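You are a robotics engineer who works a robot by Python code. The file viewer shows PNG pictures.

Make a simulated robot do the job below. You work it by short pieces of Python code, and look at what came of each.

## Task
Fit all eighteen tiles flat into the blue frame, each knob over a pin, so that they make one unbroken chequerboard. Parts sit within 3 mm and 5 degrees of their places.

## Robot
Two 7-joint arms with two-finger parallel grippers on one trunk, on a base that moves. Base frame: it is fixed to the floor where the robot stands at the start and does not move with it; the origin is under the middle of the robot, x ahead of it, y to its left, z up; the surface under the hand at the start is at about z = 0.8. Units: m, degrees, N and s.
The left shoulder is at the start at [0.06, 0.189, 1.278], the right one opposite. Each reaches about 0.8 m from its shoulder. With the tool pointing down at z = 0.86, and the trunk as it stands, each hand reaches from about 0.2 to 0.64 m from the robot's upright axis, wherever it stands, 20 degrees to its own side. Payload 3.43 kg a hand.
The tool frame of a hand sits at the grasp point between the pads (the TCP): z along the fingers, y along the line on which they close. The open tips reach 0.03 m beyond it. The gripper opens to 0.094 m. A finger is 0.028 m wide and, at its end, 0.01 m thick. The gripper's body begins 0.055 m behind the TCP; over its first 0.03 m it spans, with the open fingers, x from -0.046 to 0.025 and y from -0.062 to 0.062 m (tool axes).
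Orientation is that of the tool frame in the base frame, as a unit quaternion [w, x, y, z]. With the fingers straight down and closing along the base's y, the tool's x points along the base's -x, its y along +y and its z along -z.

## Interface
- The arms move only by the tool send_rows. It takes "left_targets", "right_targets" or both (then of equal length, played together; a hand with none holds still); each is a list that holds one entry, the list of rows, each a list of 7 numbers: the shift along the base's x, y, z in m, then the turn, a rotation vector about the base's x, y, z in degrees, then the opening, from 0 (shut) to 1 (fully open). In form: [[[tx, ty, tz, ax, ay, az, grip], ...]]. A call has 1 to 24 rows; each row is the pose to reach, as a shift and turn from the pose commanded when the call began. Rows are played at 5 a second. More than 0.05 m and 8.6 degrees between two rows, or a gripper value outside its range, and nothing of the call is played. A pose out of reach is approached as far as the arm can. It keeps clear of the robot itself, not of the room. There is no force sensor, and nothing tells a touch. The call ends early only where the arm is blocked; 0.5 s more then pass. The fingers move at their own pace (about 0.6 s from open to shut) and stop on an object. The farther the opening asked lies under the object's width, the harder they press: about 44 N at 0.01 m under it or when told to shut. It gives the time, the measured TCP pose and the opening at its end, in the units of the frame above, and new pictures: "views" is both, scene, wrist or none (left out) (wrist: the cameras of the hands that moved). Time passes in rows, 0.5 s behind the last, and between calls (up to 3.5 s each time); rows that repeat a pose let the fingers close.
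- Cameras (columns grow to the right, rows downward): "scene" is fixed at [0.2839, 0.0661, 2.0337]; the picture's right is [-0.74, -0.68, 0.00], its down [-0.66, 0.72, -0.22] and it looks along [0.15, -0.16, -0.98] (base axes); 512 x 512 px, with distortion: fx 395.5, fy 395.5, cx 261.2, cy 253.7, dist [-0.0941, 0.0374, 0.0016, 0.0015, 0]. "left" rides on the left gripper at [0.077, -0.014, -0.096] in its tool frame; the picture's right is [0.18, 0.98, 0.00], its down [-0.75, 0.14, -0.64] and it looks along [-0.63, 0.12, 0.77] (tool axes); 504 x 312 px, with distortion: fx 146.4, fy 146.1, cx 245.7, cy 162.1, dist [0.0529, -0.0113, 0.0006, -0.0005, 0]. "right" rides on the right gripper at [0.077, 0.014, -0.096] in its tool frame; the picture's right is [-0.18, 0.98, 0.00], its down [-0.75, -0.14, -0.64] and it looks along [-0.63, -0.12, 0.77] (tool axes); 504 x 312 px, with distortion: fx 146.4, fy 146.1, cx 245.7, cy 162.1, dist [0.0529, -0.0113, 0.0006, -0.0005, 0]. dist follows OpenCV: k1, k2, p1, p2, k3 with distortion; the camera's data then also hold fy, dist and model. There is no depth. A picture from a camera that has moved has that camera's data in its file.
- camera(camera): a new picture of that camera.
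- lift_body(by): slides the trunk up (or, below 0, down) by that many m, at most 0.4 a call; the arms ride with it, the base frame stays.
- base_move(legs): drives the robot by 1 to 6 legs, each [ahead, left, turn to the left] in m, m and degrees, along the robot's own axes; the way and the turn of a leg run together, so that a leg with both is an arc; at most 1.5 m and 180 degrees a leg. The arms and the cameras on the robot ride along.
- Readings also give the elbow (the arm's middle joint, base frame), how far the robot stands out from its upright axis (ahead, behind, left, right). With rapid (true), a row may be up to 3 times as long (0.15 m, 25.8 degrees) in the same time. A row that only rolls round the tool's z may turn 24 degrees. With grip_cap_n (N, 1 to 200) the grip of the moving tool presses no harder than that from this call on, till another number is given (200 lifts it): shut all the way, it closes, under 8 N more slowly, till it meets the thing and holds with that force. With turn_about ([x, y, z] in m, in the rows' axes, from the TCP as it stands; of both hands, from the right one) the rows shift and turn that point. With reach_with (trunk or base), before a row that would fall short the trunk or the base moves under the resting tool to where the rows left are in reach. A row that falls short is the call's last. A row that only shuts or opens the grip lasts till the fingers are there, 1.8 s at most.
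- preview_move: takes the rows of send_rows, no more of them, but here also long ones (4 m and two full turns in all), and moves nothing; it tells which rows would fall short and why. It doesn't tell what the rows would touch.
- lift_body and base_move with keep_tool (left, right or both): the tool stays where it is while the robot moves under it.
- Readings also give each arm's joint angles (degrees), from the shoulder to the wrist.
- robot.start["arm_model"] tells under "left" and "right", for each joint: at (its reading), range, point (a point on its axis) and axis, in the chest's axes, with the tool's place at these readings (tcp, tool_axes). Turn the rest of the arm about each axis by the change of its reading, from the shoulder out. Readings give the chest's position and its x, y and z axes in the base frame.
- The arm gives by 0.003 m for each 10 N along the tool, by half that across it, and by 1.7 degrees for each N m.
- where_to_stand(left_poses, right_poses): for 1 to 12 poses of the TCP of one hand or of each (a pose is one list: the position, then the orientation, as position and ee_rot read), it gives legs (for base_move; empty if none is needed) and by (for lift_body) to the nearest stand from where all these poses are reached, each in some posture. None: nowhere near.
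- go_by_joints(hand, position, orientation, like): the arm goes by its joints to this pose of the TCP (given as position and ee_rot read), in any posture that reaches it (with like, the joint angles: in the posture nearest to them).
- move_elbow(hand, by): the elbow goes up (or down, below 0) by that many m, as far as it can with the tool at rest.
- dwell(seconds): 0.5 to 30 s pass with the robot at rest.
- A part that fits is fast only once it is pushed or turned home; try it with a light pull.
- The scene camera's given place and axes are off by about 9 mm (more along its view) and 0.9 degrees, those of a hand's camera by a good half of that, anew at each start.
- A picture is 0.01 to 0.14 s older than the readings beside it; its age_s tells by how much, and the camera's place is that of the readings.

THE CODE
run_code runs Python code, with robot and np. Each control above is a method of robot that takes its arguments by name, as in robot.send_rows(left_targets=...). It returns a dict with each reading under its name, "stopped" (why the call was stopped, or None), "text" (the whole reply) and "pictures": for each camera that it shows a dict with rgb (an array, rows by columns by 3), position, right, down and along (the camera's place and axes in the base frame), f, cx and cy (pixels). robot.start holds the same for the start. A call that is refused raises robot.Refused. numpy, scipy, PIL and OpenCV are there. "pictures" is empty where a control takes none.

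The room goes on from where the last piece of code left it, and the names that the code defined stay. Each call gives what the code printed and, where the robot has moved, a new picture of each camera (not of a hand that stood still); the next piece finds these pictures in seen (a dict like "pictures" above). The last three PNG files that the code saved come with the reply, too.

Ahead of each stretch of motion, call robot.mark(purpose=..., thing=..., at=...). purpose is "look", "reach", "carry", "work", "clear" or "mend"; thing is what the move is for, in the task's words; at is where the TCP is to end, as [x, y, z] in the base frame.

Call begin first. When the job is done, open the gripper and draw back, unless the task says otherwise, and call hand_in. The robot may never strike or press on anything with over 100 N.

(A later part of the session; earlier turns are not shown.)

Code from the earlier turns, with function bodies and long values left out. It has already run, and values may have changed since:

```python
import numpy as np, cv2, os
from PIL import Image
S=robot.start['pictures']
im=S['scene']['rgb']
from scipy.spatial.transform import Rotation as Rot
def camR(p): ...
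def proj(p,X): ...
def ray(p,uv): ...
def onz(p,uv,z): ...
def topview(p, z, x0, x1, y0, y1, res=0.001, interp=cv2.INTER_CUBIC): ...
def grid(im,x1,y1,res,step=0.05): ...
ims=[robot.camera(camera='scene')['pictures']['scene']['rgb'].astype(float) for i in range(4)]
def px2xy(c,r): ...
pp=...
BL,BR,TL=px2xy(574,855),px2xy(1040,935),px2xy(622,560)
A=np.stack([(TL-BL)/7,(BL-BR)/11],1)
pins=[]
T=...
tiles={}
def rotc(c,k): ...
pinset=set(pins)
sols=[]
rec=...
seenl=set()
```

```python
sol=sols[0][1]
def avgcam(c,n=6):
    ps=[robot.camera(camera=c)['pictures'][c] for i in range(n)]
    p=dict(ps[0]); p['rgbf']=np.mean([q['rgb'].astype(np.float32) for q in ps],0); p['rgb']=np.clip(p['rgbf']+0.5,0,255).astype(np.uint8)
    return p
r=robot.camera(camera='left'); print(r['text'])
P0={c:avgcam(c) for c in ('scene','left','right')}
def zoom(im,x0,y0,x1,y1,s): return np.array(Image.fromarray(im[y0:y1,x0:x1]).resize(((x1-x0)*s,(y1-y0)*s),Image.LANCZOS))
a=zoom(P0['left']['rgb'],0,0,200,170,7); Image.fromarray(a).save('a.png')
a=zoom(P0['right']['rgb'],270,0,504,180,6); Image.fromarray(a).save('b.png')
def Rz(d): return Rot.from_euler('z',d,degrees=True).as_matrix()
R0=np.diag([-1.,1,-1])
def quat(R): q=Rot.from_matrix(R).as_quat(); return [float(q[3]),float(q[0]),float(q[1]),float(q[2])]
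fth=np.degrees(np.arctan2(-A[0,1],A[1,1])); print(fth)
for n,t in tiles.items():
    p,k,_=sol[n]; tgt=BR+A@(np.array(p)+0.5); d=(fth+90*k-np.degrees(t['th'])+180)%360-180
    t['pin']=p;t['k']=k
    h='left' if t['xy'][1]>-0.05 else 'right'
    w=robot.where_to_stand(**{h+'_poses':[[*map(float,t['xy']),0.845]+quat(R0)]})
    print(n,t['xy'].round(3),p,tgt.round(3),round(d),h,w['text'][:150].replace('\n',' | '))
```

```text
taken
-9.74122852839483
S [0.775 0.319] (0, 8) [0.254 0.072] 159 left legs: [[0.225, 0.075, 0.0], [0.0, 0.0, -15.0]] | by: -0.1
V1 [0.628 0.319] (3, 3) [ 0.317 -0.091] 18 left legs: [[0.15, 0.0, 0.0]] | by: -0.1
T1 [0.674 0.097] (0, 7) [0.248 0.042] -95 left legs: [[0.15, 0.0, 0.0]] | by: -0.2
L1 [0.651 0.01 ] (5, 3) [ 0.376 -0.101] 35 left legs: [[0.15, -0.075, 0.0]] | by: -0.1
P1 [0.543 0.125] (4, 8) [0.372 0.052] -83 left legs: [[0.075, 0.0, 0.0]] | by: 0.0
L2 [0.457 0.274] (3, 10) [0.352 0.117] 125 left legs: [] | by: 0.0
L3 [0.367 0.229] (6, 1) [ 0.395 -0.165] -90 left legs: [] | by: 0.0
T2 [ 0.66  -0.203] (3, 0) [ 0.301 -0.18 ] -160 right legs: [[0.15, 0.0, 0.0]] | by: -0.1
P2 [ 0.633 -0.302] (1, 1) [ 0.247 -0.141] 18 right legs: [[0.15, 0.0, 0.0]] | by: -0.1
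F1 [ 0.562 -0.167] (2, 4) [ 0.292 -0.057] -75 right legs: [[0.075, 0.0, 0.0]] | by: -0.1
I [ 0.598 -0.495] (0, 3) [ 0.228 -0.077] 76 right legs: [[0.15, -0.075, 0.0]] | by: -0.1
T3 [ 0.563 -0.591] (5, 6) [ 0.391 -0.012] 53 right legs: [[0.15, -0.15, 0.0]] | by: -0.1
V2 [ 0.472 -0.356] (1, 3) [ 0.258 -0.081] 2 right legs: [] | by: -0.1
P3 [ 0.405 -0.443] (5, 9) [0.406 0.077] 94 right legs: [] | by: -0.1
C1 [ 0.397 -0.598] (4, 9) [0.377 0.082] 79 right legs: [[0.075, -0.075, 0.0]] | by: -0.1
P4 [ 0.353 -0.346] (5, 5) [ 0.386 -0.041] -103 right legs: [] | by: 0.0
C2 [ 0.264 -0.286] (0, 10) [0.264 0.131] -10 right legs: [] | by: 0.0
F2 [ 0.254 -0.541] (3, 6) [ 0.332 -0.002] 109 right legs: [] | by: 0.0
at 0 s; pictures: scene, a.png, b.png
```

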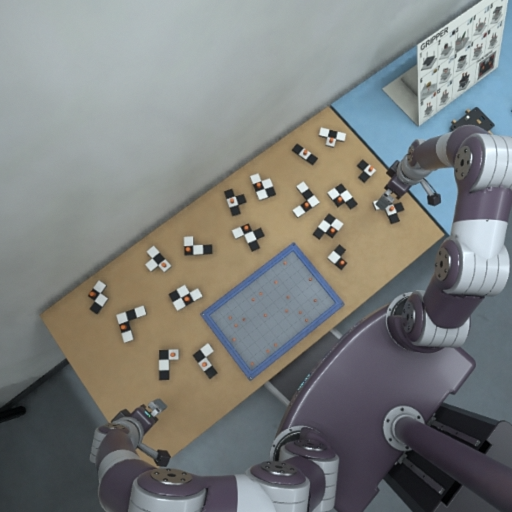

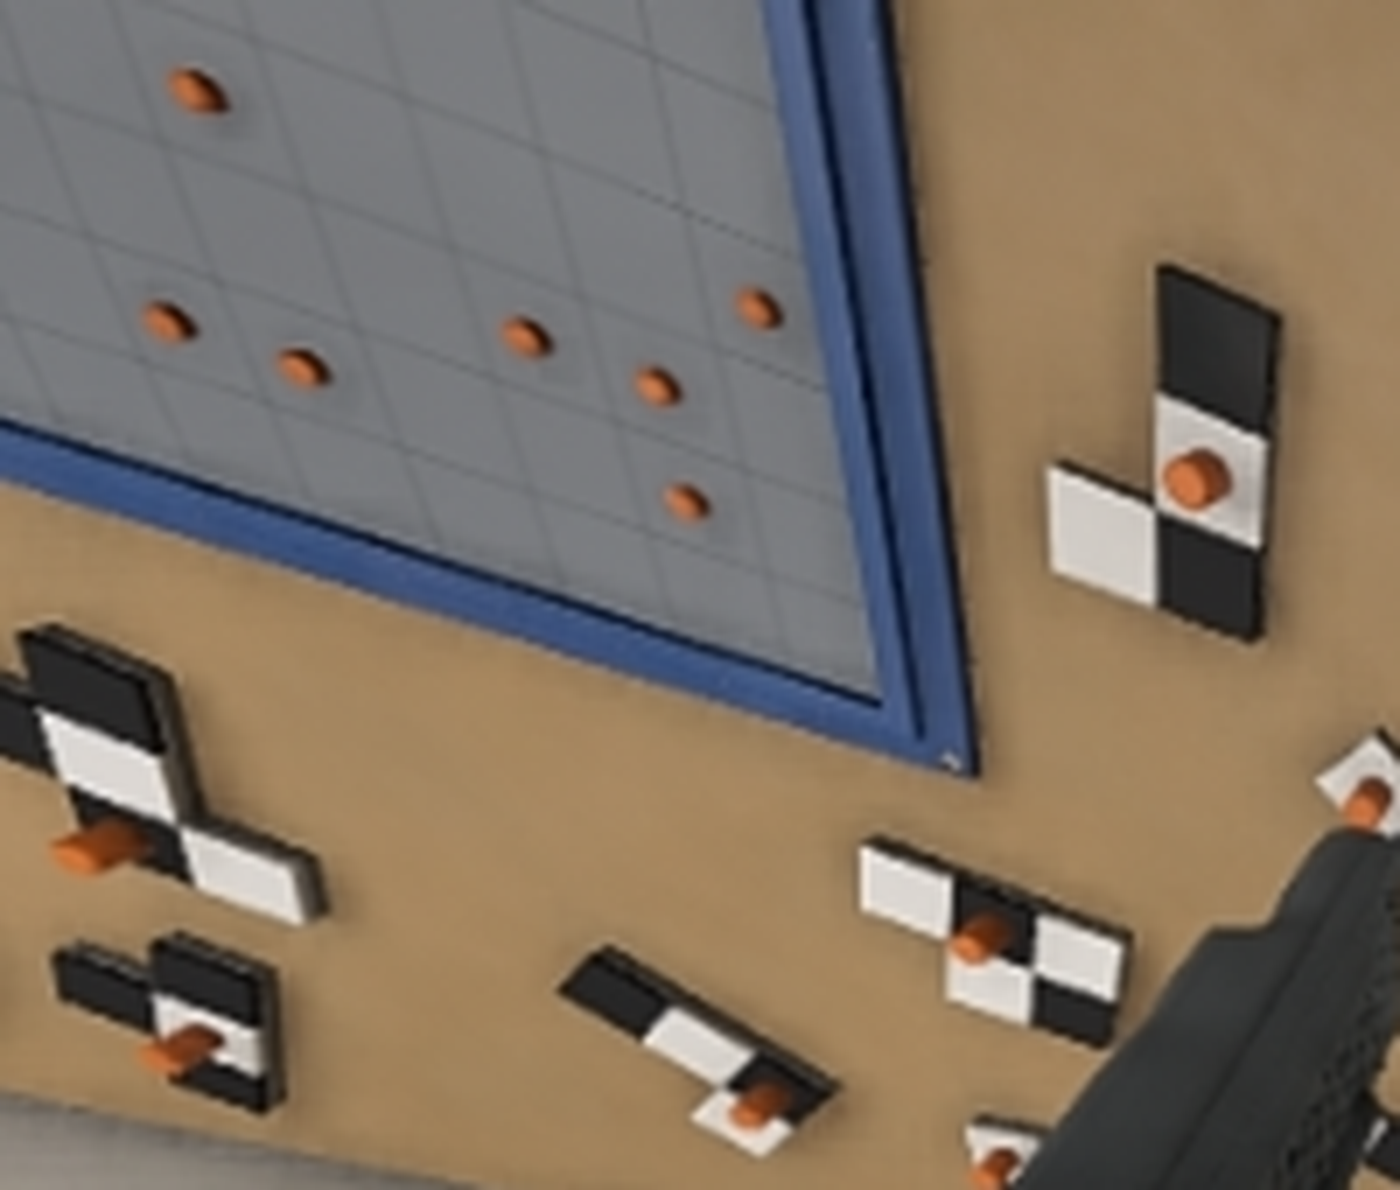

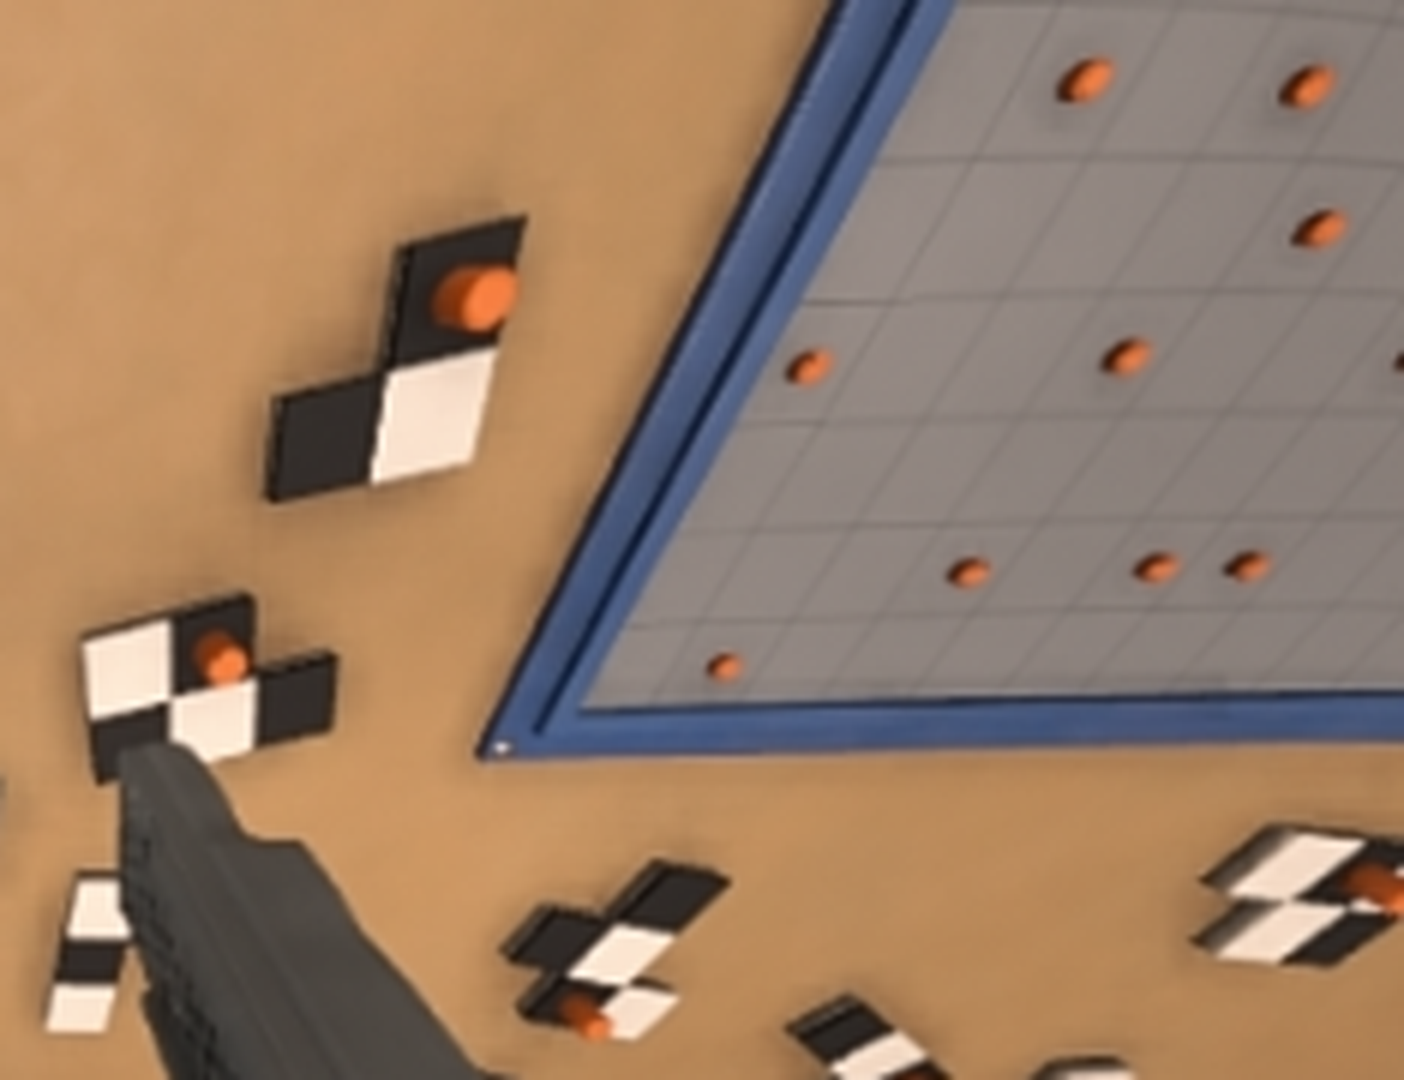

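```python
src=r'''
import numpy as np, cv2, time
from scipy.ndimage import map_coordinates, gaussian_filter1d
import scipy.sparse as sp, scipy.sparse.linalg as spl
def rv(v): return cv2.Rodrigues(np.asarray(v,float))[0]
def rz(t): c,s=np.cos(t),np.sin(t); return np.array([[c,-s,0],[s,c,0],[0,0,1.]])
def q2R(q): return Rot.from_quat([q[1],q[2],q[3],q[0]]).as_matrix()
def setv(k,v,sig=None,mean=None):
    V[k]=np.array(v,float)
    if sig is not None: PRI[k]=(np.array(v if mean is None else mean,float),np.ones(len(V[k]))*np.array(sig,float))
def campose(P):
    # returns R (rows: right, down, along) and position
    if P['cam']=='scene':
        s=V['sc']; return rv(s[:3])@P['Rn'],P['pn']+s[3:]
    Rt,pt=toolpose(P); Rc,pc=handeye(P['cam'])
    return Rc@Rt.T, pt+Rt@pc
def toolpose(P):
    n=V[P['id']]; R=rv(n[:3])@P['Rt']; p=P['pt']+n[3:]
    s=V[P['stand']]; Q=rz(s[2])
    return Q@R, Q@p+np.array([s[0],s[1],0])
def handeye(h):
    e=V['he_'+h]; return rv(e[:3])@HE0[h][0],HE0[h][1]+e[3:]
def camblocks(P): return ['sc'] if P['cam']=='scene' else [P['id'],'he_'+P['cam'],P['stand']]
def projc(P,c):
    x=c[...,0]/c[...,2]; y=c[...,1]/c[...,2]
    k1,k2,p1,p2,k3=P['dist']; r2=x*x+y*y; d=1+k1*r2+k2*r2*r2
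    o=V['pp']
    return np.stack([P['f']*(x*d+2*p1*x*y+p2*(r2+2*x*x))+P['cx']+o[0],P['fy']*(y*d+p1*(r2+2*y*y)+2*p2*x*y)+P['cy']+o[1]],-1)
def PJ(P,X):
    R,p=campose(P); return projc(P,(np.asarray(X,float)-p)@R.T)
def asp(P):
    R,p=campose(P); q=dict(P); q.update(position=p,right=R[0],down=R[1],along=R[2],cx=P['cx']+V['pp'][0],cy=P['cy']+V['pp'][1]); return q
# objects: 'F' frame; 't:NAME' on the table; 'p:NAME' in the frame; 'h:NAME' in the hand (origin: top face, middle of knob cell)
def objpose(o,P=None):
    b=o.split('#')[0]
    if o=='F': v=V['F']; return rz(v[2]),np.array([v[0],v[1],V['zf'][0]])
    v=V[o]
    if o[0]=='t': return rz(v[2]),np.array([v[0],v[1],V['zt'][0]])
    if o[0]=='p':
        t=tiles[b[2:]]; RF,pF=objpose('F'); c=V['cell'][0]
        return RF@rv([v[0],v[1],0])@rz(t['k']*np.pi/2+v[2]), pF+RF@(np.array([t['pin'][0]*c,t['pin'][1]*c,V['thick'][0]])+v[3:])
    if o[0]=='h':
        Rt,pt=toolpose(P); D=np.diag([-1.,1,-1])
        return Rt@D@rv([v[0],v[1],0])@rz(v[2]), pt+Rt@D@v[3:]
def objblocks(o):
    if o=='F': return ['F','zf','cell']
    if o[0]=='t': return [o,'zt','cell','gap']
    if o[0]=='p': return [o,'F','zf','thick','cell','gap']
    return [o,'cell','gap']
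def tile_edges(n):
    t=tiles[n]; cs=set(t['cells']); E=[]
    for c in cs:
        white=((c[0]+c[1])%2==0)==(t['col']=='w')
        for d in ((1,0),(-1,0),(0,1),(0,-1)):
            inner=(c[0]+d[0],c[1]+d[1]) in cs
            if inner and not white: continue
            d=np.array(d,float); e=np.array([-d[1],d[0]])
            for s in (-0.19,0.19):
                E.append((*(np.array(c)+0.5*d+s*e),*d,0 if inner else (1 if white else 2)))
    return np.array(E)
def frame_edges():
    E=[]
    for a in range(7):
        for b in range(11):
            if a<6: E.append((a+.5,b,1,0,3))
            if b<10: E.append((a,b+.5,0,1,3))
    return np.array(E,float)
def epts(o,E,P):
    R,p=objpose(o,P); c=V['cell'][0]
    xy=E[:,:2]*c-E[:,2:4]*(((E[:,4]==1)|(E[:,4]==2))*V['gap'][0])[:,None]
    return xy@R[:,:2].T+p,R
KR,KH=0.0065,0.025
def boxes(P,skip=None):
    B=[]; c=V['cell'][0]; th=V['thick'][0]
    for o in P['objs']:
        R,p=objpose(o,P)
        if o=='F':
            for a,b in pins: B.append((R,p+R@[a*c,b*c,0.002],[.0055,.0055,.004],o+'x'))
            for a,b,ha,hb in ((-.5-.2,5,.2,5.9),(6.7,5,.2,5.9),(3,-.7,3.9,.2),(3,10.7,3.9,.2)):
                B.append((R,p+R@[a*c,b*c,0.002],[ha*c,hb*c,.005],o+'x'))
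        else:
            for a,b in tiles[o.split('#')[0][2:]]['cells']: B.append((R,p+R@[a*c,b*c,-th/2-0.0003],[c/2,c/2,th/2-0.0003],o))
            B.append((R,p+R@[0,0,KH/2],[KR+.001,KR+.001,KH/2+.001],o+'x'))
    if P['cam']!='scene':
        Rt,pt=toolpose(P); g=P['gap']/2
        for s in (-1,1):
            B.append((Rt,pt+Rt@[0,s*(g+.005),0.012],[.015,.0075,.02],'g'))
            B.append((Rt,pt+Rt@[0,s*(g+.011),-0.028],[.017,.0135,.032],'g'))
        B.append((Rt,pt+Rt@[-.02,0,-0.1],[.048,.066,.047],'g'))
    return B
def visible(B,cam,X,own):
    B=[b for b in B if b[3]!=own]
    R=np.array([b[0] for b in B]); C=np.array([b[1] for b in B]); H=np.array([b[2] for b in B])
    o=np.einsum('bij,bi->bj',R,cam-C); d=np.einsum('bij,ni->nbj',R,X-cam)
    d[np.abs(d)<1e-9]=1e-9
    t1=(-H-o)/d; t2=(H-o)/d
    tn=np.minimum(t1,t2).max(-1); tf=np.maximum(t1,t2).min(-1)
    return ~((tn<tf)&(tn<0.999)&(tf>0)).any(1)
def measure(P,rng=2.0,objs=None):
    Rc,pc=campose(P); B=boxes(P); c=V['cell'][0]; H,W=P['g'].shape
    if objs is None: P['obs']={}
    for o in (P['objs'] if objs is None else objs):
        P['obs'].pop(o,None)
        E=frame_edges() if o=='F' else tile_edges(o.split('#')[0][2:])
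        X,R=epts(o,E,P); N=E[:,2:4]@R[:,:2].T; Tn=np.stack([-E[:,3],E[:,2]],1)@R[:,:2].T
        hl=c*(0.33 if o=='F' else 0.17)
        cc=(X-pc)@Rc.T; ok=(cc[:,2]>0.02)&((cc[:,0]**2+cc[:,1]**2)<3.6*cc[:,2]**2)
        away=((pc-X)*N).sum(1)/np.linalg.norm(pc-X,axis=1)
        ok&=(E[:,4]!=2)|(away<0.02)
        if not ok.any(): continue
        E,X,N,Tn=E[ok],X[ok],N[ok],Tn[ok]
        ok=np.ones(len(E),bool)
        for a in (-1,1):
            for b in ((-1,1) if o=='F' else (-1,0.3)): ok&=visible(B,pc,X+a*hl*Tn+b*0.002*N+[0,0,0.0003],o)
        if not ok.any(): continue
        E,X,N,Tn=E[ok],X[ok],N[ok],Tn[ok]
        ts=np.linspace(-1,1,11); U=PJ(P,X[:,None]+ts[None,:,None]*hl*Tn[:,None]); u=U[:,5]
        tv=U[:,-1]-U[:,0]; L=np.linalg.norm(tv,axis=1); nn=np.stack([-tv[:,1],tv[:,0]],1)/L[:,None]
        sc=((PJ(P,X+N*0.001)-u)*nn).sum(1); nn*=np.sign(sc)[:,None]; sc=np.abs(sc)
        ss=np.arange(-rng-3,rng+3.01,0.125); Q=U[:,None]+ss[None,:,None,None]*nn[:,None,None]
        ins=(Q[...,0].min((1,2))>1)&(Q[...,0].max((1,2))<W-2)&(Q[...,1].min((1,2))>1)&(Q[...,1].max((1,2))<H-2)
        pr=map_coordinates(P['g'],[Q[...,1],Q[...,0]],order=3,mode='nearest',prefilter=False).mean(-1)
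        out=[]
        for i in range(len(E)):
            if not ins[i] or sc[i]*30<6.5: continue
            ty=E[i,4]
            if ty==3: d=gaussian_filter1d(pr[i],6,order=2,truncate=5)*64; thr=0.8
            else: d=gaussian_filter1d(pr[i],3,order=1)*8*(1 if ty==2 else -1); thr=14
            m=np.abs(ss)<=rng; j=np.argmax(np.where(m,d,-1e9))
            if d[j]<thr or not(m[j-1] and m[j+1]): continue
            if ty==3:
                if d[j]>25 or abs(pr[i][j-14]-pr[i][j+14])>7: continue
            elif ty<2:
                if pr[i][j-12]<P['wl']: continue
            else:
                if pr[i][j-12]>75 or pr[i][j+12]>P['wl']+25: continue
            s=ss[j]+0.125*0.5*(d[j-1]-d[j+1])/(d[j-1]-2*d[j]+d[j+1])
            sig=(0.25 if ty==3 else (0.13 if ty==0 else 0.2))
            out.append((*E[i],*(u[i]+s*nn[i]),*nn[i],sig))
        if out: P['obs'][o]=np.array(out)
def eres(P,o):
    O=P['obs'][o]; X,_=epts(o,O,P); b=V['b_'+P['cam']]
    return (((PJ(P,X)-O[:,5:7])*O[:,7:9]).sum(1)+b[O[:,4].astype(int)])/O[:,9]
def factors(ps):
    F=[]
    for P in ps:
        for o in P['obs']: F.append((camblocks(P)+objblocks(o)+['b_'+P['cam'],'pp'],(lambda P=P,o=o:eres(P,o))))
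    return F
def solve(F,free=None,it=4,rob=2.0,cov=False):
    keys=sorted({k for b,f in F for k in b if (free is None or k in free) and k not in FIX})
    off={};n=0
    for k in keys: off[k]=n;n+=len(V[k])
    for _ in range(it):
        Hh=np.zeros((n,n)); g=np.zeros(n); rs=[]
        for bl,f in F:
            bl=[k for k in dict.fromkeys(bl) if k in off]
            if not bl: continue
            r=f(); rs.append(r); w=1/(1+(r/rob)**2); J=[];ix=[]
            for k in bl:
                for j in range(len(V[k])):
                    V[k][j]+=1e-6; J.append((f()-r)/1e-6); V[k][j]-=1e-6; ix.append(off[k]+j)
            J=np.array(J); Hh[np.ix_(ix,ix)]+=(J*w)@J.T; g[ix]+=(J*w)@r
        for k in keys:
            m,s=PRI[k]; i=np.arange(len(m))+off[k]; Hh[i,i]+=1/s**2; g[i]+=(V[k]-m)/s**2
        dx=np.linalg.solve(Hh,-g)
        for k in keys: V[k]+=dx[off[k]:off[k]+len(V[k])]
    rs=np.concatenate(rs); C=np.sqrt(np.diag(np.linalg.inv(Hh)))
    for k in keys: SD[k]=C[off[k]:off[k]+len(V[k])]
    return len(rs),round(float(1.48*np.median(np.abs(rs))),2)
from scipy.ndimage import spline_filter
def addpic(p,cam,rd=None,objs=None,stand='st0'):
    P=dict(p); P['cam']=cam; P['id']='n%d'%len(PICS); P['stand']=stand
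    f=P.pop('rgbf',P['rgb'].astype(np.float32)); P['g']=spline_filter(f.mean(-1).astype(float),3); P['wl']=150
    if cam=='scene': P['Rn']=camR(p); P['pn']=np.array(p['position'])
    else:
        P['Rt']=camR(p).T@HE0[cam][0]; P['pt']=np.array(p['position'])-P['Rt']@HE0[cam][1]; P['gap']=rd[cam+'_finger_gap']
        setv(P['id'],np.zeros(6),[.002]*3+[.0006]*3)
    P['objs']=list(objs if objs is not None else STATE.values()); P['obs']={}; PICS.append(P); return P
def overlay(P,s=3,box=None):
    H,W=P['g'].shape; x0,y0,x1,y1=box or (0,0,W,H)
    im=np.array(Image.fromarray(P['rgb'][y0:y1,x0:x1]).resize(((x1-x0)*s,(y1-y0)*s),Image.BICUBIC))
    f=lambda u:(int(((u[0]-x0+.5)*s-.5)*16),int(((u[1]-y0+.5)*s-.5)*16))
    for o,O in P['obs'].items():
        r=eres(P,o); u=PJ(P,epts(o,O,P)[0])
        for i in range(len(O)): cv2.circle(im,f(u[i]),24,(0,255,0) if abs(r[i])<3 else (255,0,0),-1,cv2.LINE_AA,4)
    return im
'''
open('/workdir/lib1.py','w').write(src); exec(src)
V={};PRI={};SD={};PICS=[];FIX={'st0','pp'};HE0={}
for h in ('left','right'):
    Rt=q2R(robot.start[h+'_ee_rot']); pt=np.array(robot.start[h+'_position'])
    HE0[h]=(camR(S[h])@Rt,Rt.T@(S[h]['position']-pt)); print(HE0[h])
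    setv('he_'+h,np.zeros(6),[.006]*3+[.003]*3)
setv('sc',np.zeros(6),[.01]*3+[.006,.006,.009]); setv('st0',np.zeros(3),1e-6); setv('pp',[0,0],0.5)
for c in ('left','right','scene'): setv('b_'+c,np.zeros(4),[.3,.3,.3,1e-3])
setv('cell',[0.03],0.001); setv('gap',[0.0004],0.0005); setv('zt',[0.812],0.01); setv('zf',[0.805],0.01); setv('thick',[0.010],0.005)
setv('F',[*(BR+A@[.5,.5]),np.radians(fth)],[.05,.05,.1])
STATE={'F':'F'}
for n,t in tiles.items(): setv('t:'+n,[*t['xy'],t['th']],[.05,.05,.3]); STATE[n]='t:'+n
Ps,Pl,Pr=[addpic(P0[c],c,robot.start) for c in ('scene','left','right')]
# coarse start from hand-picked points
def near_pin(xy): return min(pins,key=lambda p:np.linalg.norm(BR+A@(np.array(p)+.5)-xy))
def near_cell(n,xy):
    t=tiles[n]; return min([c for c in t['cells'] if ((c[0]+c[1])%2==0)==(t['col']=='w')],key=lambda c:np.linalg.norm(t['xy']+rz(t['th'])[:2,:2]@c*0.03-xy))
F=[]
def ptf(P,o,loc,dz,cr):
    uv=proj(S[P['cam']],np.array([[*px2xy(*cr),0.805]]))[0]
    def f():
        R,p=objpose(o,P); return (PJ(P,p+R@[loc[0]*V['cell'][0],loc[1]*V['cell'][0],dz])-uv)/0.5
    F.append((camblocks(P)+objblocks(o),f))
for cr,p in zip(pp,pins): ptf(Ps,'F',p,0.003,cr)
for n,(c,col) in T.items():
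    for cr,q in list(zip(c,tiles[n]['cells']))[1:]: ptf(Ps,'t:'+n,q,0,cr)
for cr in [(785,654),(829,661),(917,676),(1012,647),(902,764),(851,801),(1034,786),(888,852),(976,867)]: ptf(Pr,'F',near_pin(px2xy(*cr)-[0,.009]),.003,cr)
for cr in [(664,651),(657,693),(699,700),(608,728),(789,673),(831,680),(776,757)]: ptf(Pl,'F',near_pin(px2xy(*cr)+[.012,-.009]),.003,cr)
for n,cr in [('C2',(1190,799)),('P4',(1323,708)),('P3',(1432,591)),('P3',(1465,645)),('F2',(1541,792)),('V2',(1354,458)),('F1',(996,442)),('L1',(780,300)),('T1',(628,146)),('P1',(621,440)),('T3',(1656,341))]: ptf(Pr,'t:'+n,near_cell(n,px2xy(*cr)-[.005,.01]),0,cr)
for n,cr in [('L3',(498,673)),('L2',(325,581)),('V1',(301,383)),('V1',(341,308)),('P1',(551,449)),('P1',(633,476)),('L1',(783,345)),('F1',(962,418)),('F1',(984,472))]: ptf(Pl,'t:'+n,near_cell(n,px2xy(*cr)+[.018,-.01]),0,cr)
print(solve(F,it=3,rob=100),solve(F,it=4))
for i in range(3):
    for P in PICS: measure(P,1.5)
    print(solve(factors(PICS)))
np.set_printoptions(precision=4,suppress=True,linewidth=160)
for k in ['he_left','he_right','sc','cell','gap','zt','zf','F','b_left','b_right','b_scene']: print(k,V[k],SD[k])
Image.fromarray(overlay(Ps,4,(60,110,430,400))).save('a.png');Image.fromarray(overlay(Pl,4,(0,0,300,200))).save('b.png');Image.fromarray(overlay(Pr,4,(160,0,504,210))).save('c.png')
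```

```text
(array([[ 0.18308046,  0.98309558, -0.00215114],
       [-0.75342387,  0.13890273, -0.64269628],
       [-0.63153307,  0.11928585,  0.76611805]]), array([ 0.07729102, -0.01409102, -0.09541762]))
(array([[-1.86454569e-01,  9.82463544e-01,  2.81789761e-04],
       [-7.52862415e-01, -1.42695962e-01, -6.42523188e-01],
       [-6.31215398e-01, -1.20013533e-01,  7.66266190e-01]]), array([ 0.07686509,  0.01365357, -0.09604643]))
(226, 0.3) (226, 0.29)
(818, 0.38)
(824, 0.38)
(834, 0.38)
he_left [ 0.0146  0.0031  0.0029  0.0008 -0.0019 -0.0064] [0.0023 0.0027 0.0029 0.0024 0.0027 0.0021]
he_right [-0.0034  0.0009  0.0002 -0.0002  0.0012  0.0067] [0.0021 0.0027 0.0029 0.0024 0.0027 0.0021]
sc [ 0.0048 -0.0071 -0.0001  0.004   0.0028  0.0075] [0.002  0.0019 0.0032 0.0031 0.0026 0.0044]
cell [0.0302] [0.0001]
gap [0.0007] [0.0002]
zt [0.8072] [0.0026]
zf [0.8042] [0.0026]
F [ 0.2065 -0.1654 -0.1685] [0.0021 0.0021 0.0033]
b_left [0.123  0.2088 0.1206 0.    ] [0.03   0.0681 0.0869 0.001 ]
b_right [ 0.1974  0.2355  0.0536 -0.    ] [0.027  0.0613 0.0718 0.001 ]
b_scene [ 0.1907  0.1332  0.0052 -0.    ] [0.0141 0.0508 0.0544 0.001 ]
at 0 s; pictures: a.png, b.png, c.png
```

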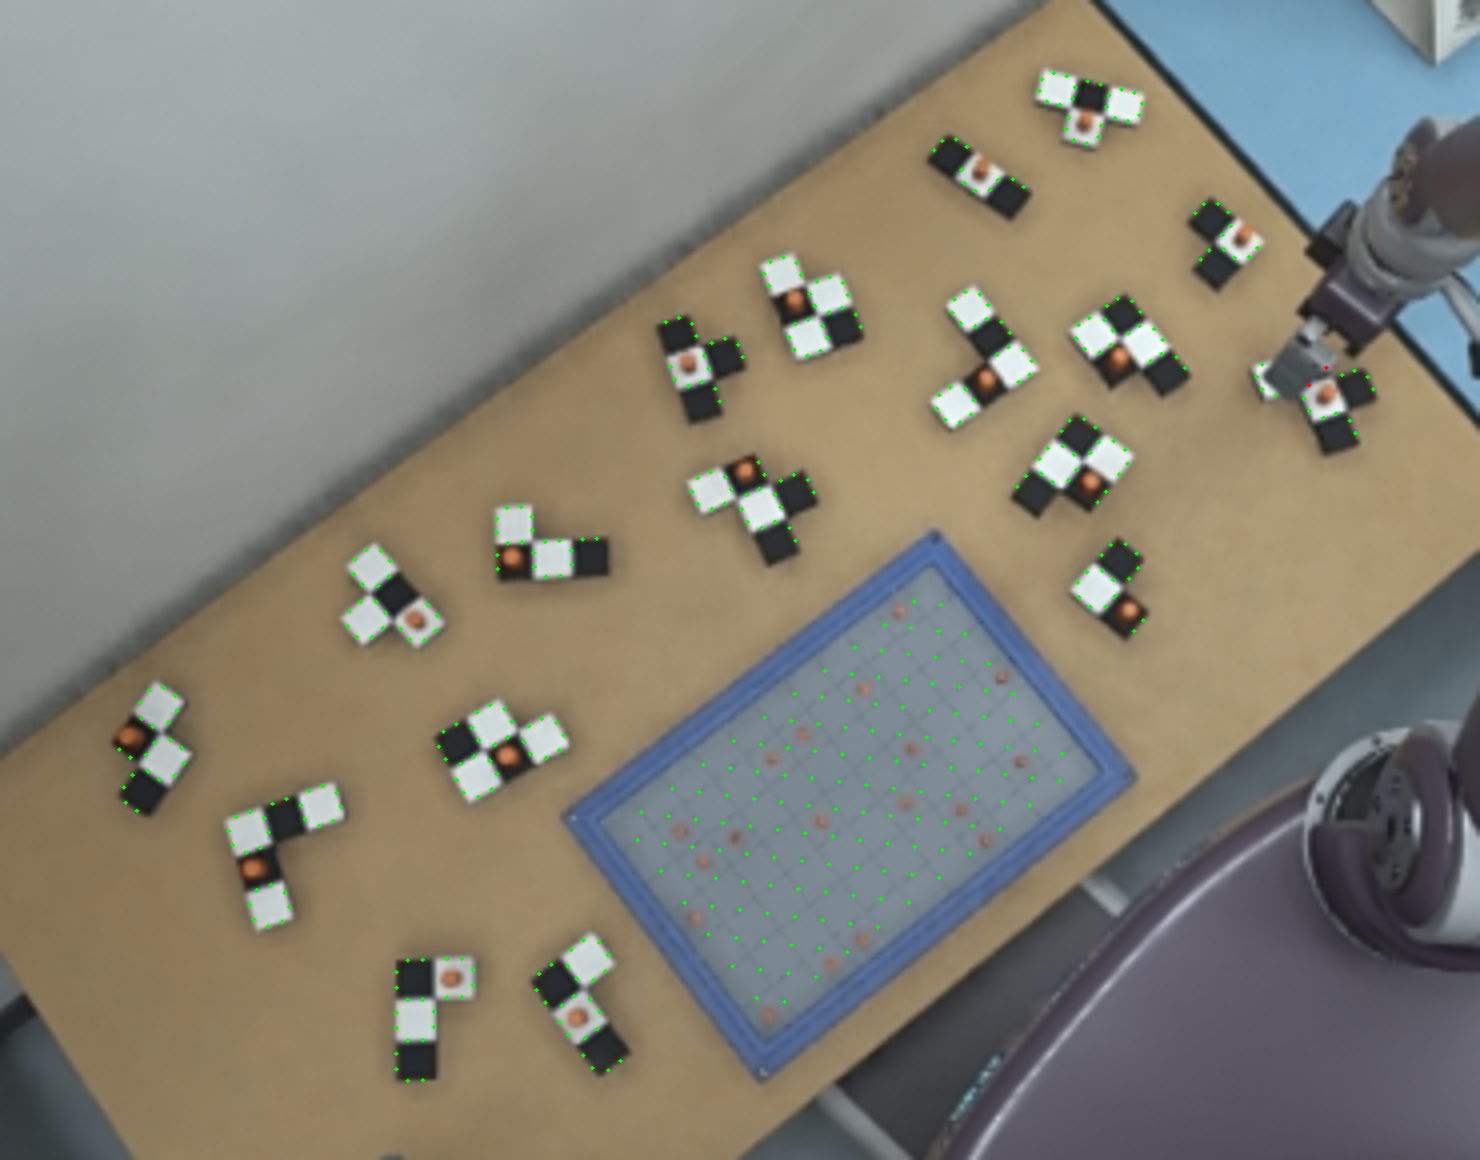

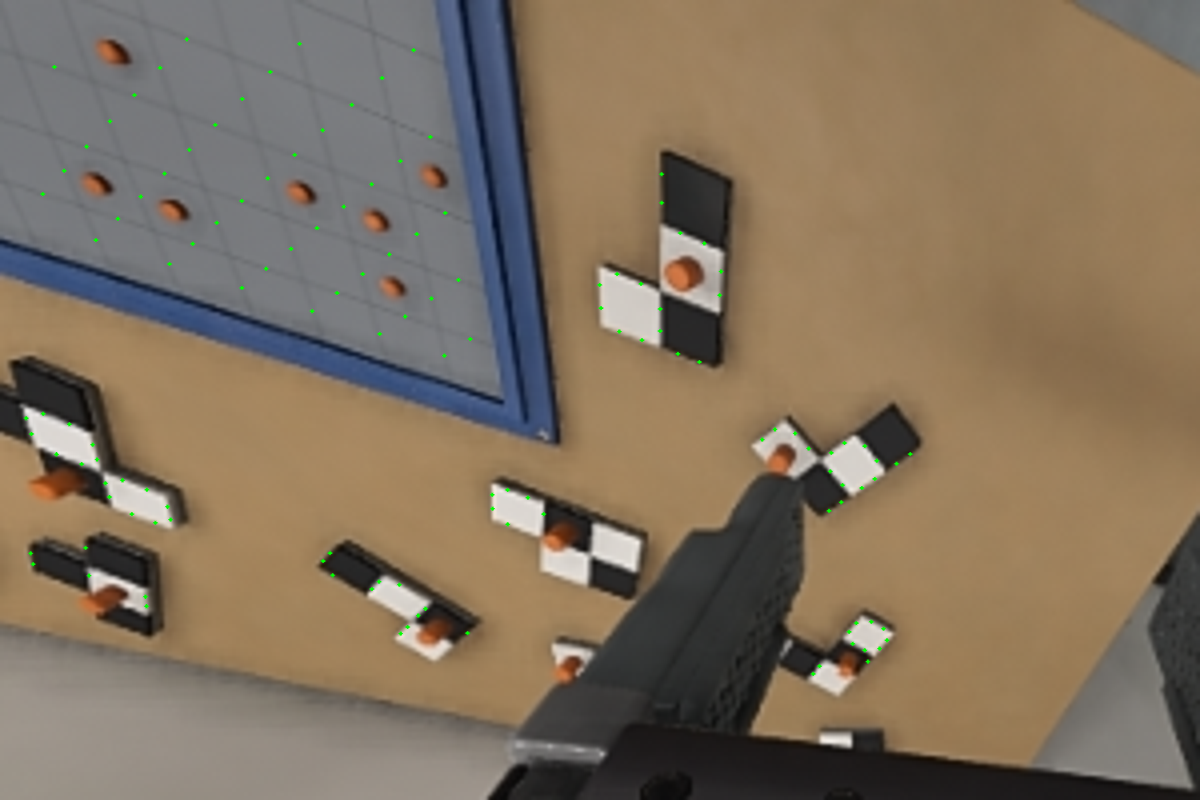

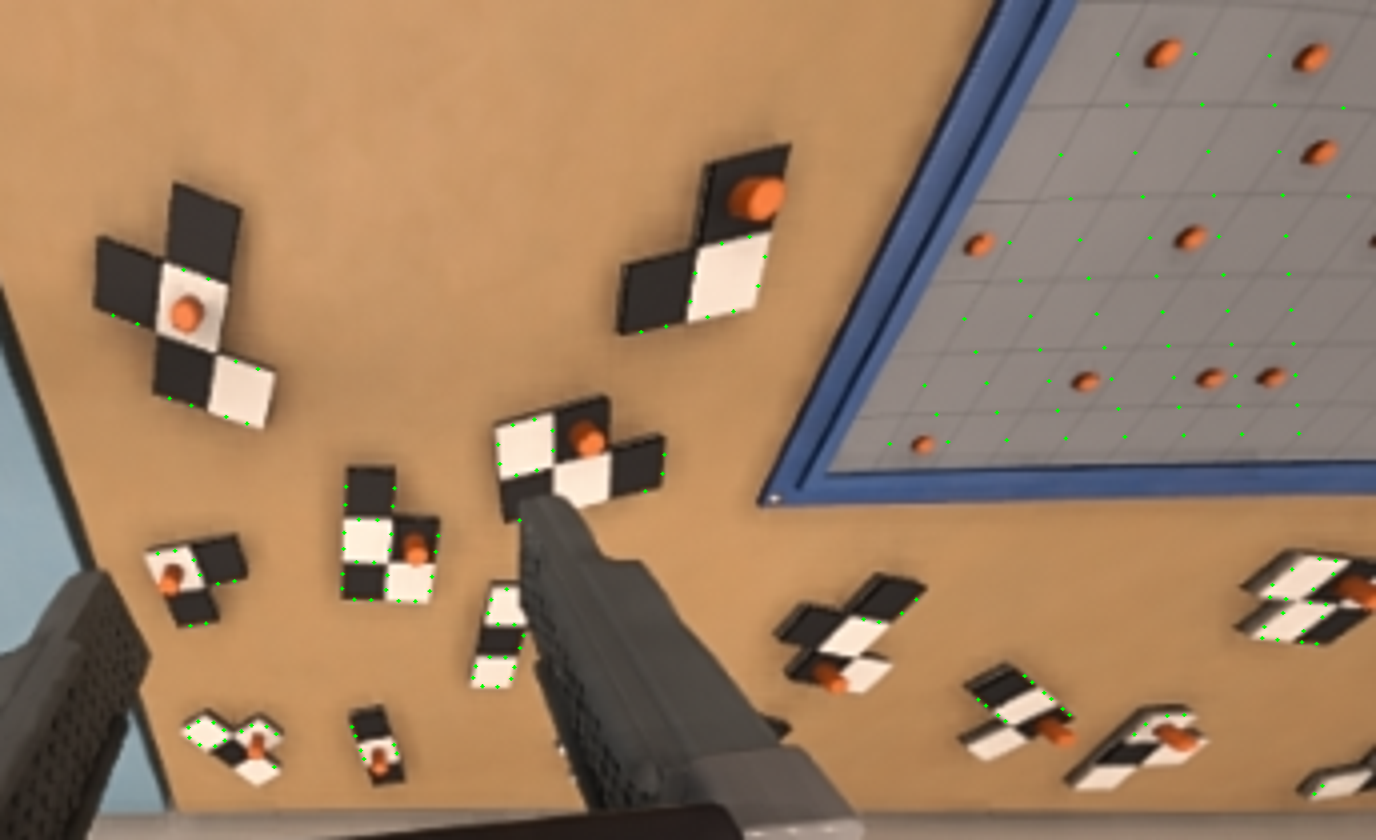

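```python
CMD={h:dict(p=np.array(robot.start[h+'_position']),R=R0.copy(),g=1.0) for h in ('left','right')}
def row(h,p,R,g):
    return [*map(float,np.array(p)-CMD[h]['p']),*map(float,Rot.from_matrix(R@CMD[h]['R'].T).as_rotvec(degrees=True)),float(g)]
import time
t0=time.time()
r=robot.preview_move(left_targets=[[row('left',[.775,.32,.845],R0,1)]]); print(r, time.time()-t0)
r=robot.preview_move(left_targets=[[row('left',[.37,.23,.845],Rz(40)@R0,1),row('left',[.39,-.165,.845],Rz(-50)@R0,1)]]); print(r)
r=robot.preview_move(left_targets=[[row('left',[.3,.1,.845],R0,1),row('left',[.2,.1,.845],R0,1),row('left',[.15,.1,.845],R0,1),row('left',[.1,.1,.845],R0,1)]]); print(r)
```

```text
{'stopped': None, 'text': 'left hand would fall short: row 1 (row 1: joint 6 at its end (1 is at the shoulder); short by 0.205 m and 0.0 degrees; no clear posture reaches the last pose from here; it does with the base 0.2 m ahead and 0.0 to the left and the trunk moved by -0.15; with reach_with the robot looks for a place from which the rows are in reach)', 'left hand would fall short': 'row 1 (row 1: joint 6 at its end (1 is at the shoulder); short by 0.205 m and 0.0 degrees; no clear posture reaches the last pose from here; it does with the base 0.2 m ahead and 0.0 to the left and the trunk moved by -0.15; with reach_with the robot looks for a place from which the rows are in reach)', 'pictures': {}} 0.5079901218414307
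{'stopped': None, 'text': 'every row is in reach', 'every row is in reach': '', 'pictures': {}}
{'stopped': None, 'text': "left hand would fall short: row 3, 4 (row 3: the arm would meet the robot's body; short by 0.028 m and 0.0 degrees; the last pose is in reach with the trunk moved by 0.1 m; with reach_with the robot looks for a place from which the rows are in reach)", 'left hand would fall short': "row 3, 4 (row 3: the arm would meet the robot's body; short by 0.028 m and 0.0 degrees; the last pose is in reach with the trunk moved by 0.1 m; with reach_with the robot looks for a place from which the rows are in reach)", 'pictures': {}}
at 0 s; pictures: scene
```

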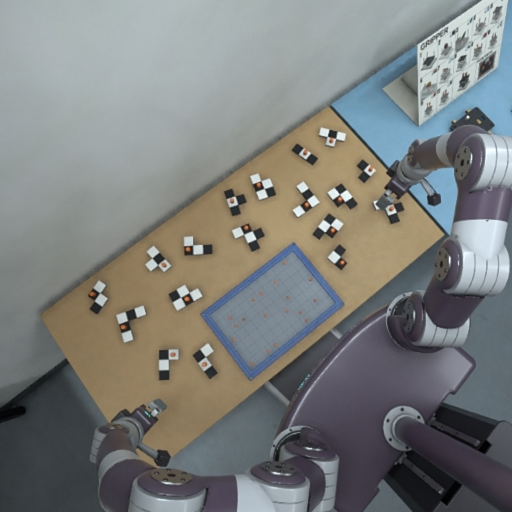

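```python
import re
def pv(h,poses):
    r=robot.preview_move(**{h+'_targets':[[row(h,p,R,1) for p,R in poses]]}); return r['text']
def short(t):
    if 'every row' in t: return 'ok'
    m=re.search(r'row ([\d, ]+) \(row \d+: (.*?); short by ([\d.]+) m and ([\d.]+)',t)
    return (m.group(1),m.group(2)[:32],m.group(3),m.group(4)) if m else t
for z in (0.845,0.945,1.045):
    print('far',z,short(pv('left',[([.4,.189,z],R0),([.75,.189,z],R0)])))
for z in (0.845,0.92,1.0):
    for y in (0.3,0.1,0,-0.1,-0.2):
        print('near',z,y,[short(pv('left',[([.35,y,z],Rz(ps)@R0),([.05,y,z],Rz(ps)@R0)])) for ps in (-90,0,90)])
```

```text
far 0.845 ('2', 'joint 6 at its end (1 is at the ', '0.141', '0.0')
far 0.945 ('2', 'joint 6 at its end (1 is at the ', '0.125', '0.0')
far 1.045 ('2', 'joint 6 at its end (1 is at the ', '0.141', '0.0')
near 0.845 0.3 [('2', 'joint 7 at its end (1 is at the ', '0.03', '0.0'), 'ok', 'ok']
near 0.845 0.1 [('2', "the arm would meet the robot's b", '0.134', '0.0'), ('2', "the arm would meet the robot's b", '0.132', '0.0'), ('2', "the arm would meet the robot's b", '0.134', '0.0')]
near 0.845 0 [('2', "the arm would meet the robot's b", '0.145', '0.0'), ('2', "the arm would meet the robot's b", '0.141', '0.0'), ('2', "the arm would meet the robot's b", '0.145', '0.0')]
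near 0.845 -0.1 [('2', "the arm would meet the robot's b", '0.15', '0.0'), ('2', "the arm would meet the robot's b", '0.149', '0.0'), ('2', "the arm would meet the robot's b", '0.15', '0.0')]
near 0.845 -0.2 [('2', "the arm would meet the robot's b", '0.162', '0.0'), ('2', "the arm would meet the robot's b", '0.162', '0.0'), ('2', "the arm would meet the robot's b", '0.162', '0.0')]
near 0.92 0.3 [('2', 'joint 7 at its end (1 is at the ', '0.03', '0.0'), 'ok', 'ok']
near 0.92 0.1 [('2', "the arm would meet the robot's b", '0.152', '0.0'), ('2', "the arm would meet the robot's b", '0.147', '0.0'), ('2', "the arm would meet the robot's b", '0.152', '0.0')]
near 0.92 0 [('2', "the arm would meet the robot's b", '0.152', '0.0'), ('2', "the arm would meet the robot's b", '0.148', '0.0'), ('2', "the arm would meet the robot's b", '0.152', '0.0')]
near 0.92 -0.1 [('2', "the arm would meet the robot's b", '0.152', '0.0'), ('2', "the arm would meet the robot's b", '0.152', '0.0'), ('2', "the arm would meet the robot's b", '0.152', '0.0')]
near 0.92 -0.2 [('2', "the arm would meet the robot's b", '0.155', '0.0'), ('2', "the arm would meet the robot's b", '0.155', '0.0'), ('2', "the arm would meet the robot's b", '0.155', '0.0')]
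near 1.0 0.3 [('2', 'joint 2, 7 at its end (1 is at t', '0.012', '1.0'), 'ok', ('2', "the arm would meet the robot's b", '0.114', '0.0')]
near 1.0 0.1 [('2', "the arm would meet the robot's b", '0.162', '0.0'), ('2', "the arm would meet the robot's b", '0.219', '0.0'), ('2', "the arm would meet the robot's b", '0.162', '0.0')]
near 1.0 0 [('2', "the arm would meet the robot's b", '0.162', '0.0'), ('2', "the arm would meet the robot's b", '0.217', '0.0'), ('2', "the arm would meet the robot's b", '0.162', '0.0')]
near 1.0 -0.1 [('2', "the arm would meet the robot's b", '0.162', '0.0'), ('2', "the arm would meet the robot's b", '0.218', '0.0'), ('2', "the arm would meet the robot's b", '0.162', '0.0')]
near 1.0 -0.2 [('2', "the arm would meet the robot's b", '0.164', '0.0'), ('2', "the arm would meet the robot's b", '0.218', '0.0'), ('2', "the arm would meet the robot's b", '0.164', '0.0')]
at 0 s; pictures: scene
```

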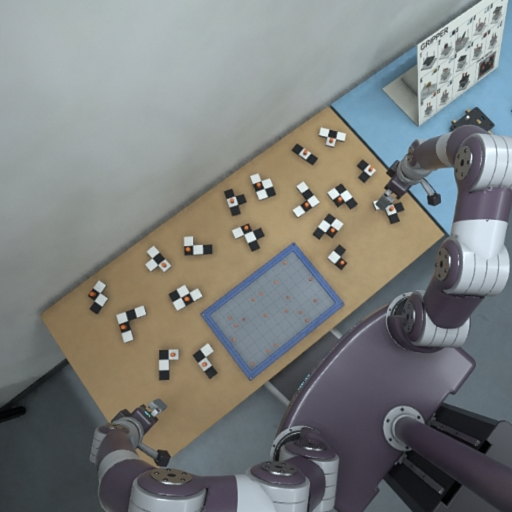

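```python
def tgt_pose(n):
    RF,pF=objpose('F'); t=tiles[n]; c=V['cell'][0]
    return pF+RF@[t['pin'][0]*c,t['pin'][1]*c,V['thick'][0]], np.degrees(V['F'][2])+90*t['k']
def wrap(a): return (a+180)%360-180
def delta(n): return wrap(tgt_pose(n)[1]-np.degrees(V['t:'+n][2]))
def margin(h,st,xy):
    q=Rz(-st[2])[:2,:2]@(np.array(xy[:2])-st[:2]); s=1 if h=='left' else -1
    return min(0.55-np.hypot(q[0]-.06,q[1]-s*.189), q[0]-0.205)
def beststand(h,names,maxdepth=0.1):
    out=[]; pts=[V['t:'+n][:2] for n in names]+[tgt_pose(n)[0][:2] for n in names]
    for hd in range(-60,61,5):
        b=None
        for x in np.arange(-.1,.25,.01):
            for y in np.arange(-.5,.5,.01):
                if x*.985-y*.168>maxdepth: continue
                q=(np.array(pts)-[x,y])@Rz(hd)[:2,:2]; s=1 if h=='left' else -1
                m=min((0.55-np.hypot(q[:,0]-.06,q[:,1]-s*.189)).min(),q[:,0].min()-.205)
                if b is None or m>b[0]: b=(round(m,3),round(x,2),round(y,2),hd,round(x*.985-y*.168,3))
        out.append(b)
    return [tuple(map(float,b)) for b in out if b[0]>-0.005]
print(beststand('right',['T2','P2','I','T3']))
print(beststand('left',['S','V1','T1','L1','P1','L2','L3']))
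for n in tiles: print(n,[ (round(margin(h,np.zeros(3),V['t:'+n]),3),round(margin(h,np.zeros(3),tgt_pose(n)[0]),3)) for h in ('left','right')],round(delta(n)))
# how well the held tile shows, by the turn of the hand against the tile
def heldinfo(n,h,rel):
    setv('tmp',np.zeros(6),1); P=dict(Pr if h=='right' else Pl); P.update(id='tmp',gap=0.012,objs=['h:'+n+'#x'],obs={})
    o=P['objs'][0]; setv(o,[0,0,np.radians(-rel),0,0,-0.033],1)
    E=tile_edges(n); X,R=epts(o,E,P); Rc,pc=campose(P); B=boxes(P); N=E[:,2:4]@R[:,:2].T; Tn=np.stack([-E[:,3],E[:,2]],1)@R[:,:2].T
    ok=(E[:,4]!=2)|(((pc-X)*N).sum(1)<0)
    for a in (-1,1): ok&=visible(B,pc,X+a*.005*Tn+[0,0,.0003],o)
    u=PJ(P,X); ok&=(u[:,1]>6)
    E=E[ok]
    if len(E)<4: return 9.
    J=np.stack([E[:,2],E[:,3],(E[:,0]*E[:,3]-E[:,1]*E[:,2])*30,(X[ok]-pc)[:,:2].__mul__(N[ok][:,:2]).sum(1)/0.13],1)
    C=np.linalg.inv(J.T@J/0.1**2+np.diag([.1,.1,1,.5])); pts=np.array(tiles[n]['cells'])*30.
    Jp=[np.array([[1,0,-b,0],[0,1,a,0]]) for a,b in pts]
    return float(np.sqrt(max(np.trace(j@C@j.T) for j in Jp)))
for n in tiles:
    h='left' if n in('S','V1','T1','L1','P1','L2','L3') else 'right'; th=np.degrees(V['t:'+n][2])
    print(n,round(th),round(delta(n)),' '.join('%d:%.2f'%(ps,heldinfo(n,h,ps-th)) for ps in range(-150,151,30)))
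```

```text
[(-0.0, 0.02, -0.11, 10.0, 0.038), (0.009, 0.03, -0.19, 15.0, 0.061), (0.018, 0.04, -0.24, 20.0, 0.08), (0.028, 0.04, -0.26, 25.0, 0.083), (0.036, 0.05, -0.3, 30.0, 0.1), (0.044, 0.04, -0.29, 35.0, 0.088), (0.035, 0.04, -0.35, 40.0, 0.098), (0.022, 0.03, -0.39, 45.0, 0.095), (0.008, 0.02, -0.42, 50.0, 0.09), (-0.003, 0.02, -0.47, 55.0, 0.099)]
[(0.014, 0.04, 0.3, -60.0, -0.011), (0.016, 0.06, 0.29, -55.0, 0.01), (0.018, 0.06, 0.27, -50.0, 0.014), (0.016, 0.06, 0.25, -45.0, 0.017), (0.018, 0.07, 0.23, -40.0, 0.03), (0.016, 0.08, 0.22, -35.0, 0.042), (0.006, 0.08, 0.21, -30.0, 0.044)]
S [(np.float64(-0.171), np.float64(0.042)), (np.float64(-0.322), np.float64(0.042))] 161
V1 [(np.float64(-0.028), np.float64(0.106)), (np.float64(-0.21), np.float64(0.106))] 18
T1 [(np.float64(-0.065), np.float64(0.037)), (np.float64(-0.123), np.float64(0.037))] -94
L1 [(np.float64(-0.063), np.float64(0.125)), (np.float64(-0.069), np.float64(0.166))] 34
P1 [(np.float64(0.068), np.float64(0.161)), (np.float64(-0.023), np.float64(0.16))] -82
L2 [(np.float64(0.149), np.float64(0.142)), (np.float64(-0.058), np.float64(0.13))] 126
L3 [(np.float64(0.157), np.float64(0.065)), (np.float64(0.033), np.float64(0.185))] -89
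T2 [(np.float64(-0.162), np.float64(0.091)), (np.float64(-0.045), np.float64(0.091))] -161
P2 [(np.float64(-0.2), np.float64(0.036)), (np.float64(-0.028), np.float64(0.036))] 18
F1 [(np.float64(-0.061), np.float64(0.081)), (np.float64(0.052), np.float64(0.081))] -77
I [(np.float64(-0.318), np.float64(0.017)), (np.float64(-0.065), np.float64(0.017))] 76
T3 [(np.float64(-0.375), np.float64(0.167)), (np.float64(-0.089), np.float64(0.179))] 52
V2 [(np.float64(-0.129), np.float64(0.047)), (np.float64(0.111), np.float64(0.047))] 3
P3 [(np.float64(-0.168), np.float64(0.191)), (np.float64(0.126), np.float64(0.117))] 93
C1 [(np.float64(-0.306), np.float64(0.166)), (np.float64(0.022), np.float64(0.137))] 80
P4 [(np.float64(-0.058), np.float64(0.155)), (np.float64(0.142), np.float64(0.176))] -104
C2 [(np.float64(0.035), np.float64(0.052)), (np.float64(0.052), np.float64(0.052))] -10
F2 [(np.float64(-0.201), np.float64(0.121)), (np.float64(0.046), np.float64(0.121))] 109
S 9 161 -150:0.86 -120:9.00 -90:0.83 -60:0.27 -30:0.18 0:0.10 30:0.10 60:0.10 90:0.18 120:0.31 150:0.57
V1 -28 18 -150:0.30 -120:0.16 -90:0.74 -60:0.63 -30:0.09 0:0.09 30:0.08 60:0.09 90:0.12 120:0.11 150:0.11
T1 -5 -94 -150:0.10 -120:0.12 -90:0.14 -60:0.46 -30:9.00 0:9.00 30:9.00 60:0.57 90:0.21 120:0.17 150:0.10
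L1 -44 34 -150:0.98 -120:9.00 -90:9.00 -60:0.34 -30:0.27 0:0.17 30:0.11 60:0.09 90:0.08 120:0.09 150:0.15
P1 -17 -82 -150:0.13 -120:0.14 -90:0.19 -60:0.24 -30:0.12 0:0.61 30:0.51 60:0.16 90:0.10 120:0.13 150:0.09
L2 45 126 -150:0.11 -120:0.11 -90:0.09 -60:0.15 -30:0.15 0:0.31 30:1.09 60:9.00 90:9.00 120:9.00 150:0.62
L3 -10 -89 -150:0.59 -120:9.00 -90:9.00 -60:9.00 -30:3.22 0:0.54 30:0.40 60:0.17 90:0.22 120:0.38 150:0.38
T2 -28 -161 -150:9.00 -120:0.51 -90:9.00 -60:9.00 -30:0.74 0:0.74 30:9.00 60:0.19 90:0.90 120:9.00 150:0.39
P2 -27 18 -150:0.58 -120:0.14 -90:0.30 -60:0.42 -30:0.16 0:0.13 30:0.14 60:0.09 90:0.10 120:0.13 150:0.12
F1 -23 -77 -150:0.52 -120:0.16 -90:0.09 -60:0.09 -30:0.08 0:0.10 30:0.17 60:0.19 90:0.29 120:9.00 150:0.85
I 4 76 -150:9.00 -120:9.00 -90:9.00 -60:0.89 -30:9.00 0:9.00 30:9.00 60:9.00 90:9.00 120:0.89 150:9.00
T3 28 52 -150:0.17 -120:0.48 -90:0.90 -60:9.00 -30:9.00 0:0.51 30:0.26 60:0.12 90:0.09 120:0.08 150:0.09
V2 -12 3 -150:0.09 -120:0.09 -90:0.10 -60:0.63 -30:0.60 0:0.15 30:0.16 60:0.13 90:0.11 120:0.11 150:0.10
P3 -13 93 -150:0.43 -120:0.62 -90:1.01 -60:9.00 -30:1.15 0:0.82 30:0.16 60:0.10 90:0.09 120:0.12 150:0.09
C1 0 80 -150:0.68 -120:9.00 -90:0.27 -60:9.00 -30:9.00 0:9.00 30:9.00 60:9.00 90:9.00 120:9.00 150:9.00
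P4 4 -104 -150:0.09 -120:0.23 -90:0.25 -60:0.96 -30:9.00 0:0.87 30:0.34 60:0.47 90:0.19 120:0.10 150:0.13
C2 0 -10 -150:0.16 -120:0.31 -90:0.74 -60:9.00 -30:9.00 0:9.00 30:9.00 60:9.00 90:0.91 120:0.23 150:0.25
F2 -28 109 -150:0.42 -120:0.15 -90:0.11 -60:0.63 -30:0.20 0:0.95 30:9.00 60:0.23 90:0.42 120:0.45 150:0.13
at 0 s; pictures: none, as the robot has not moved
```

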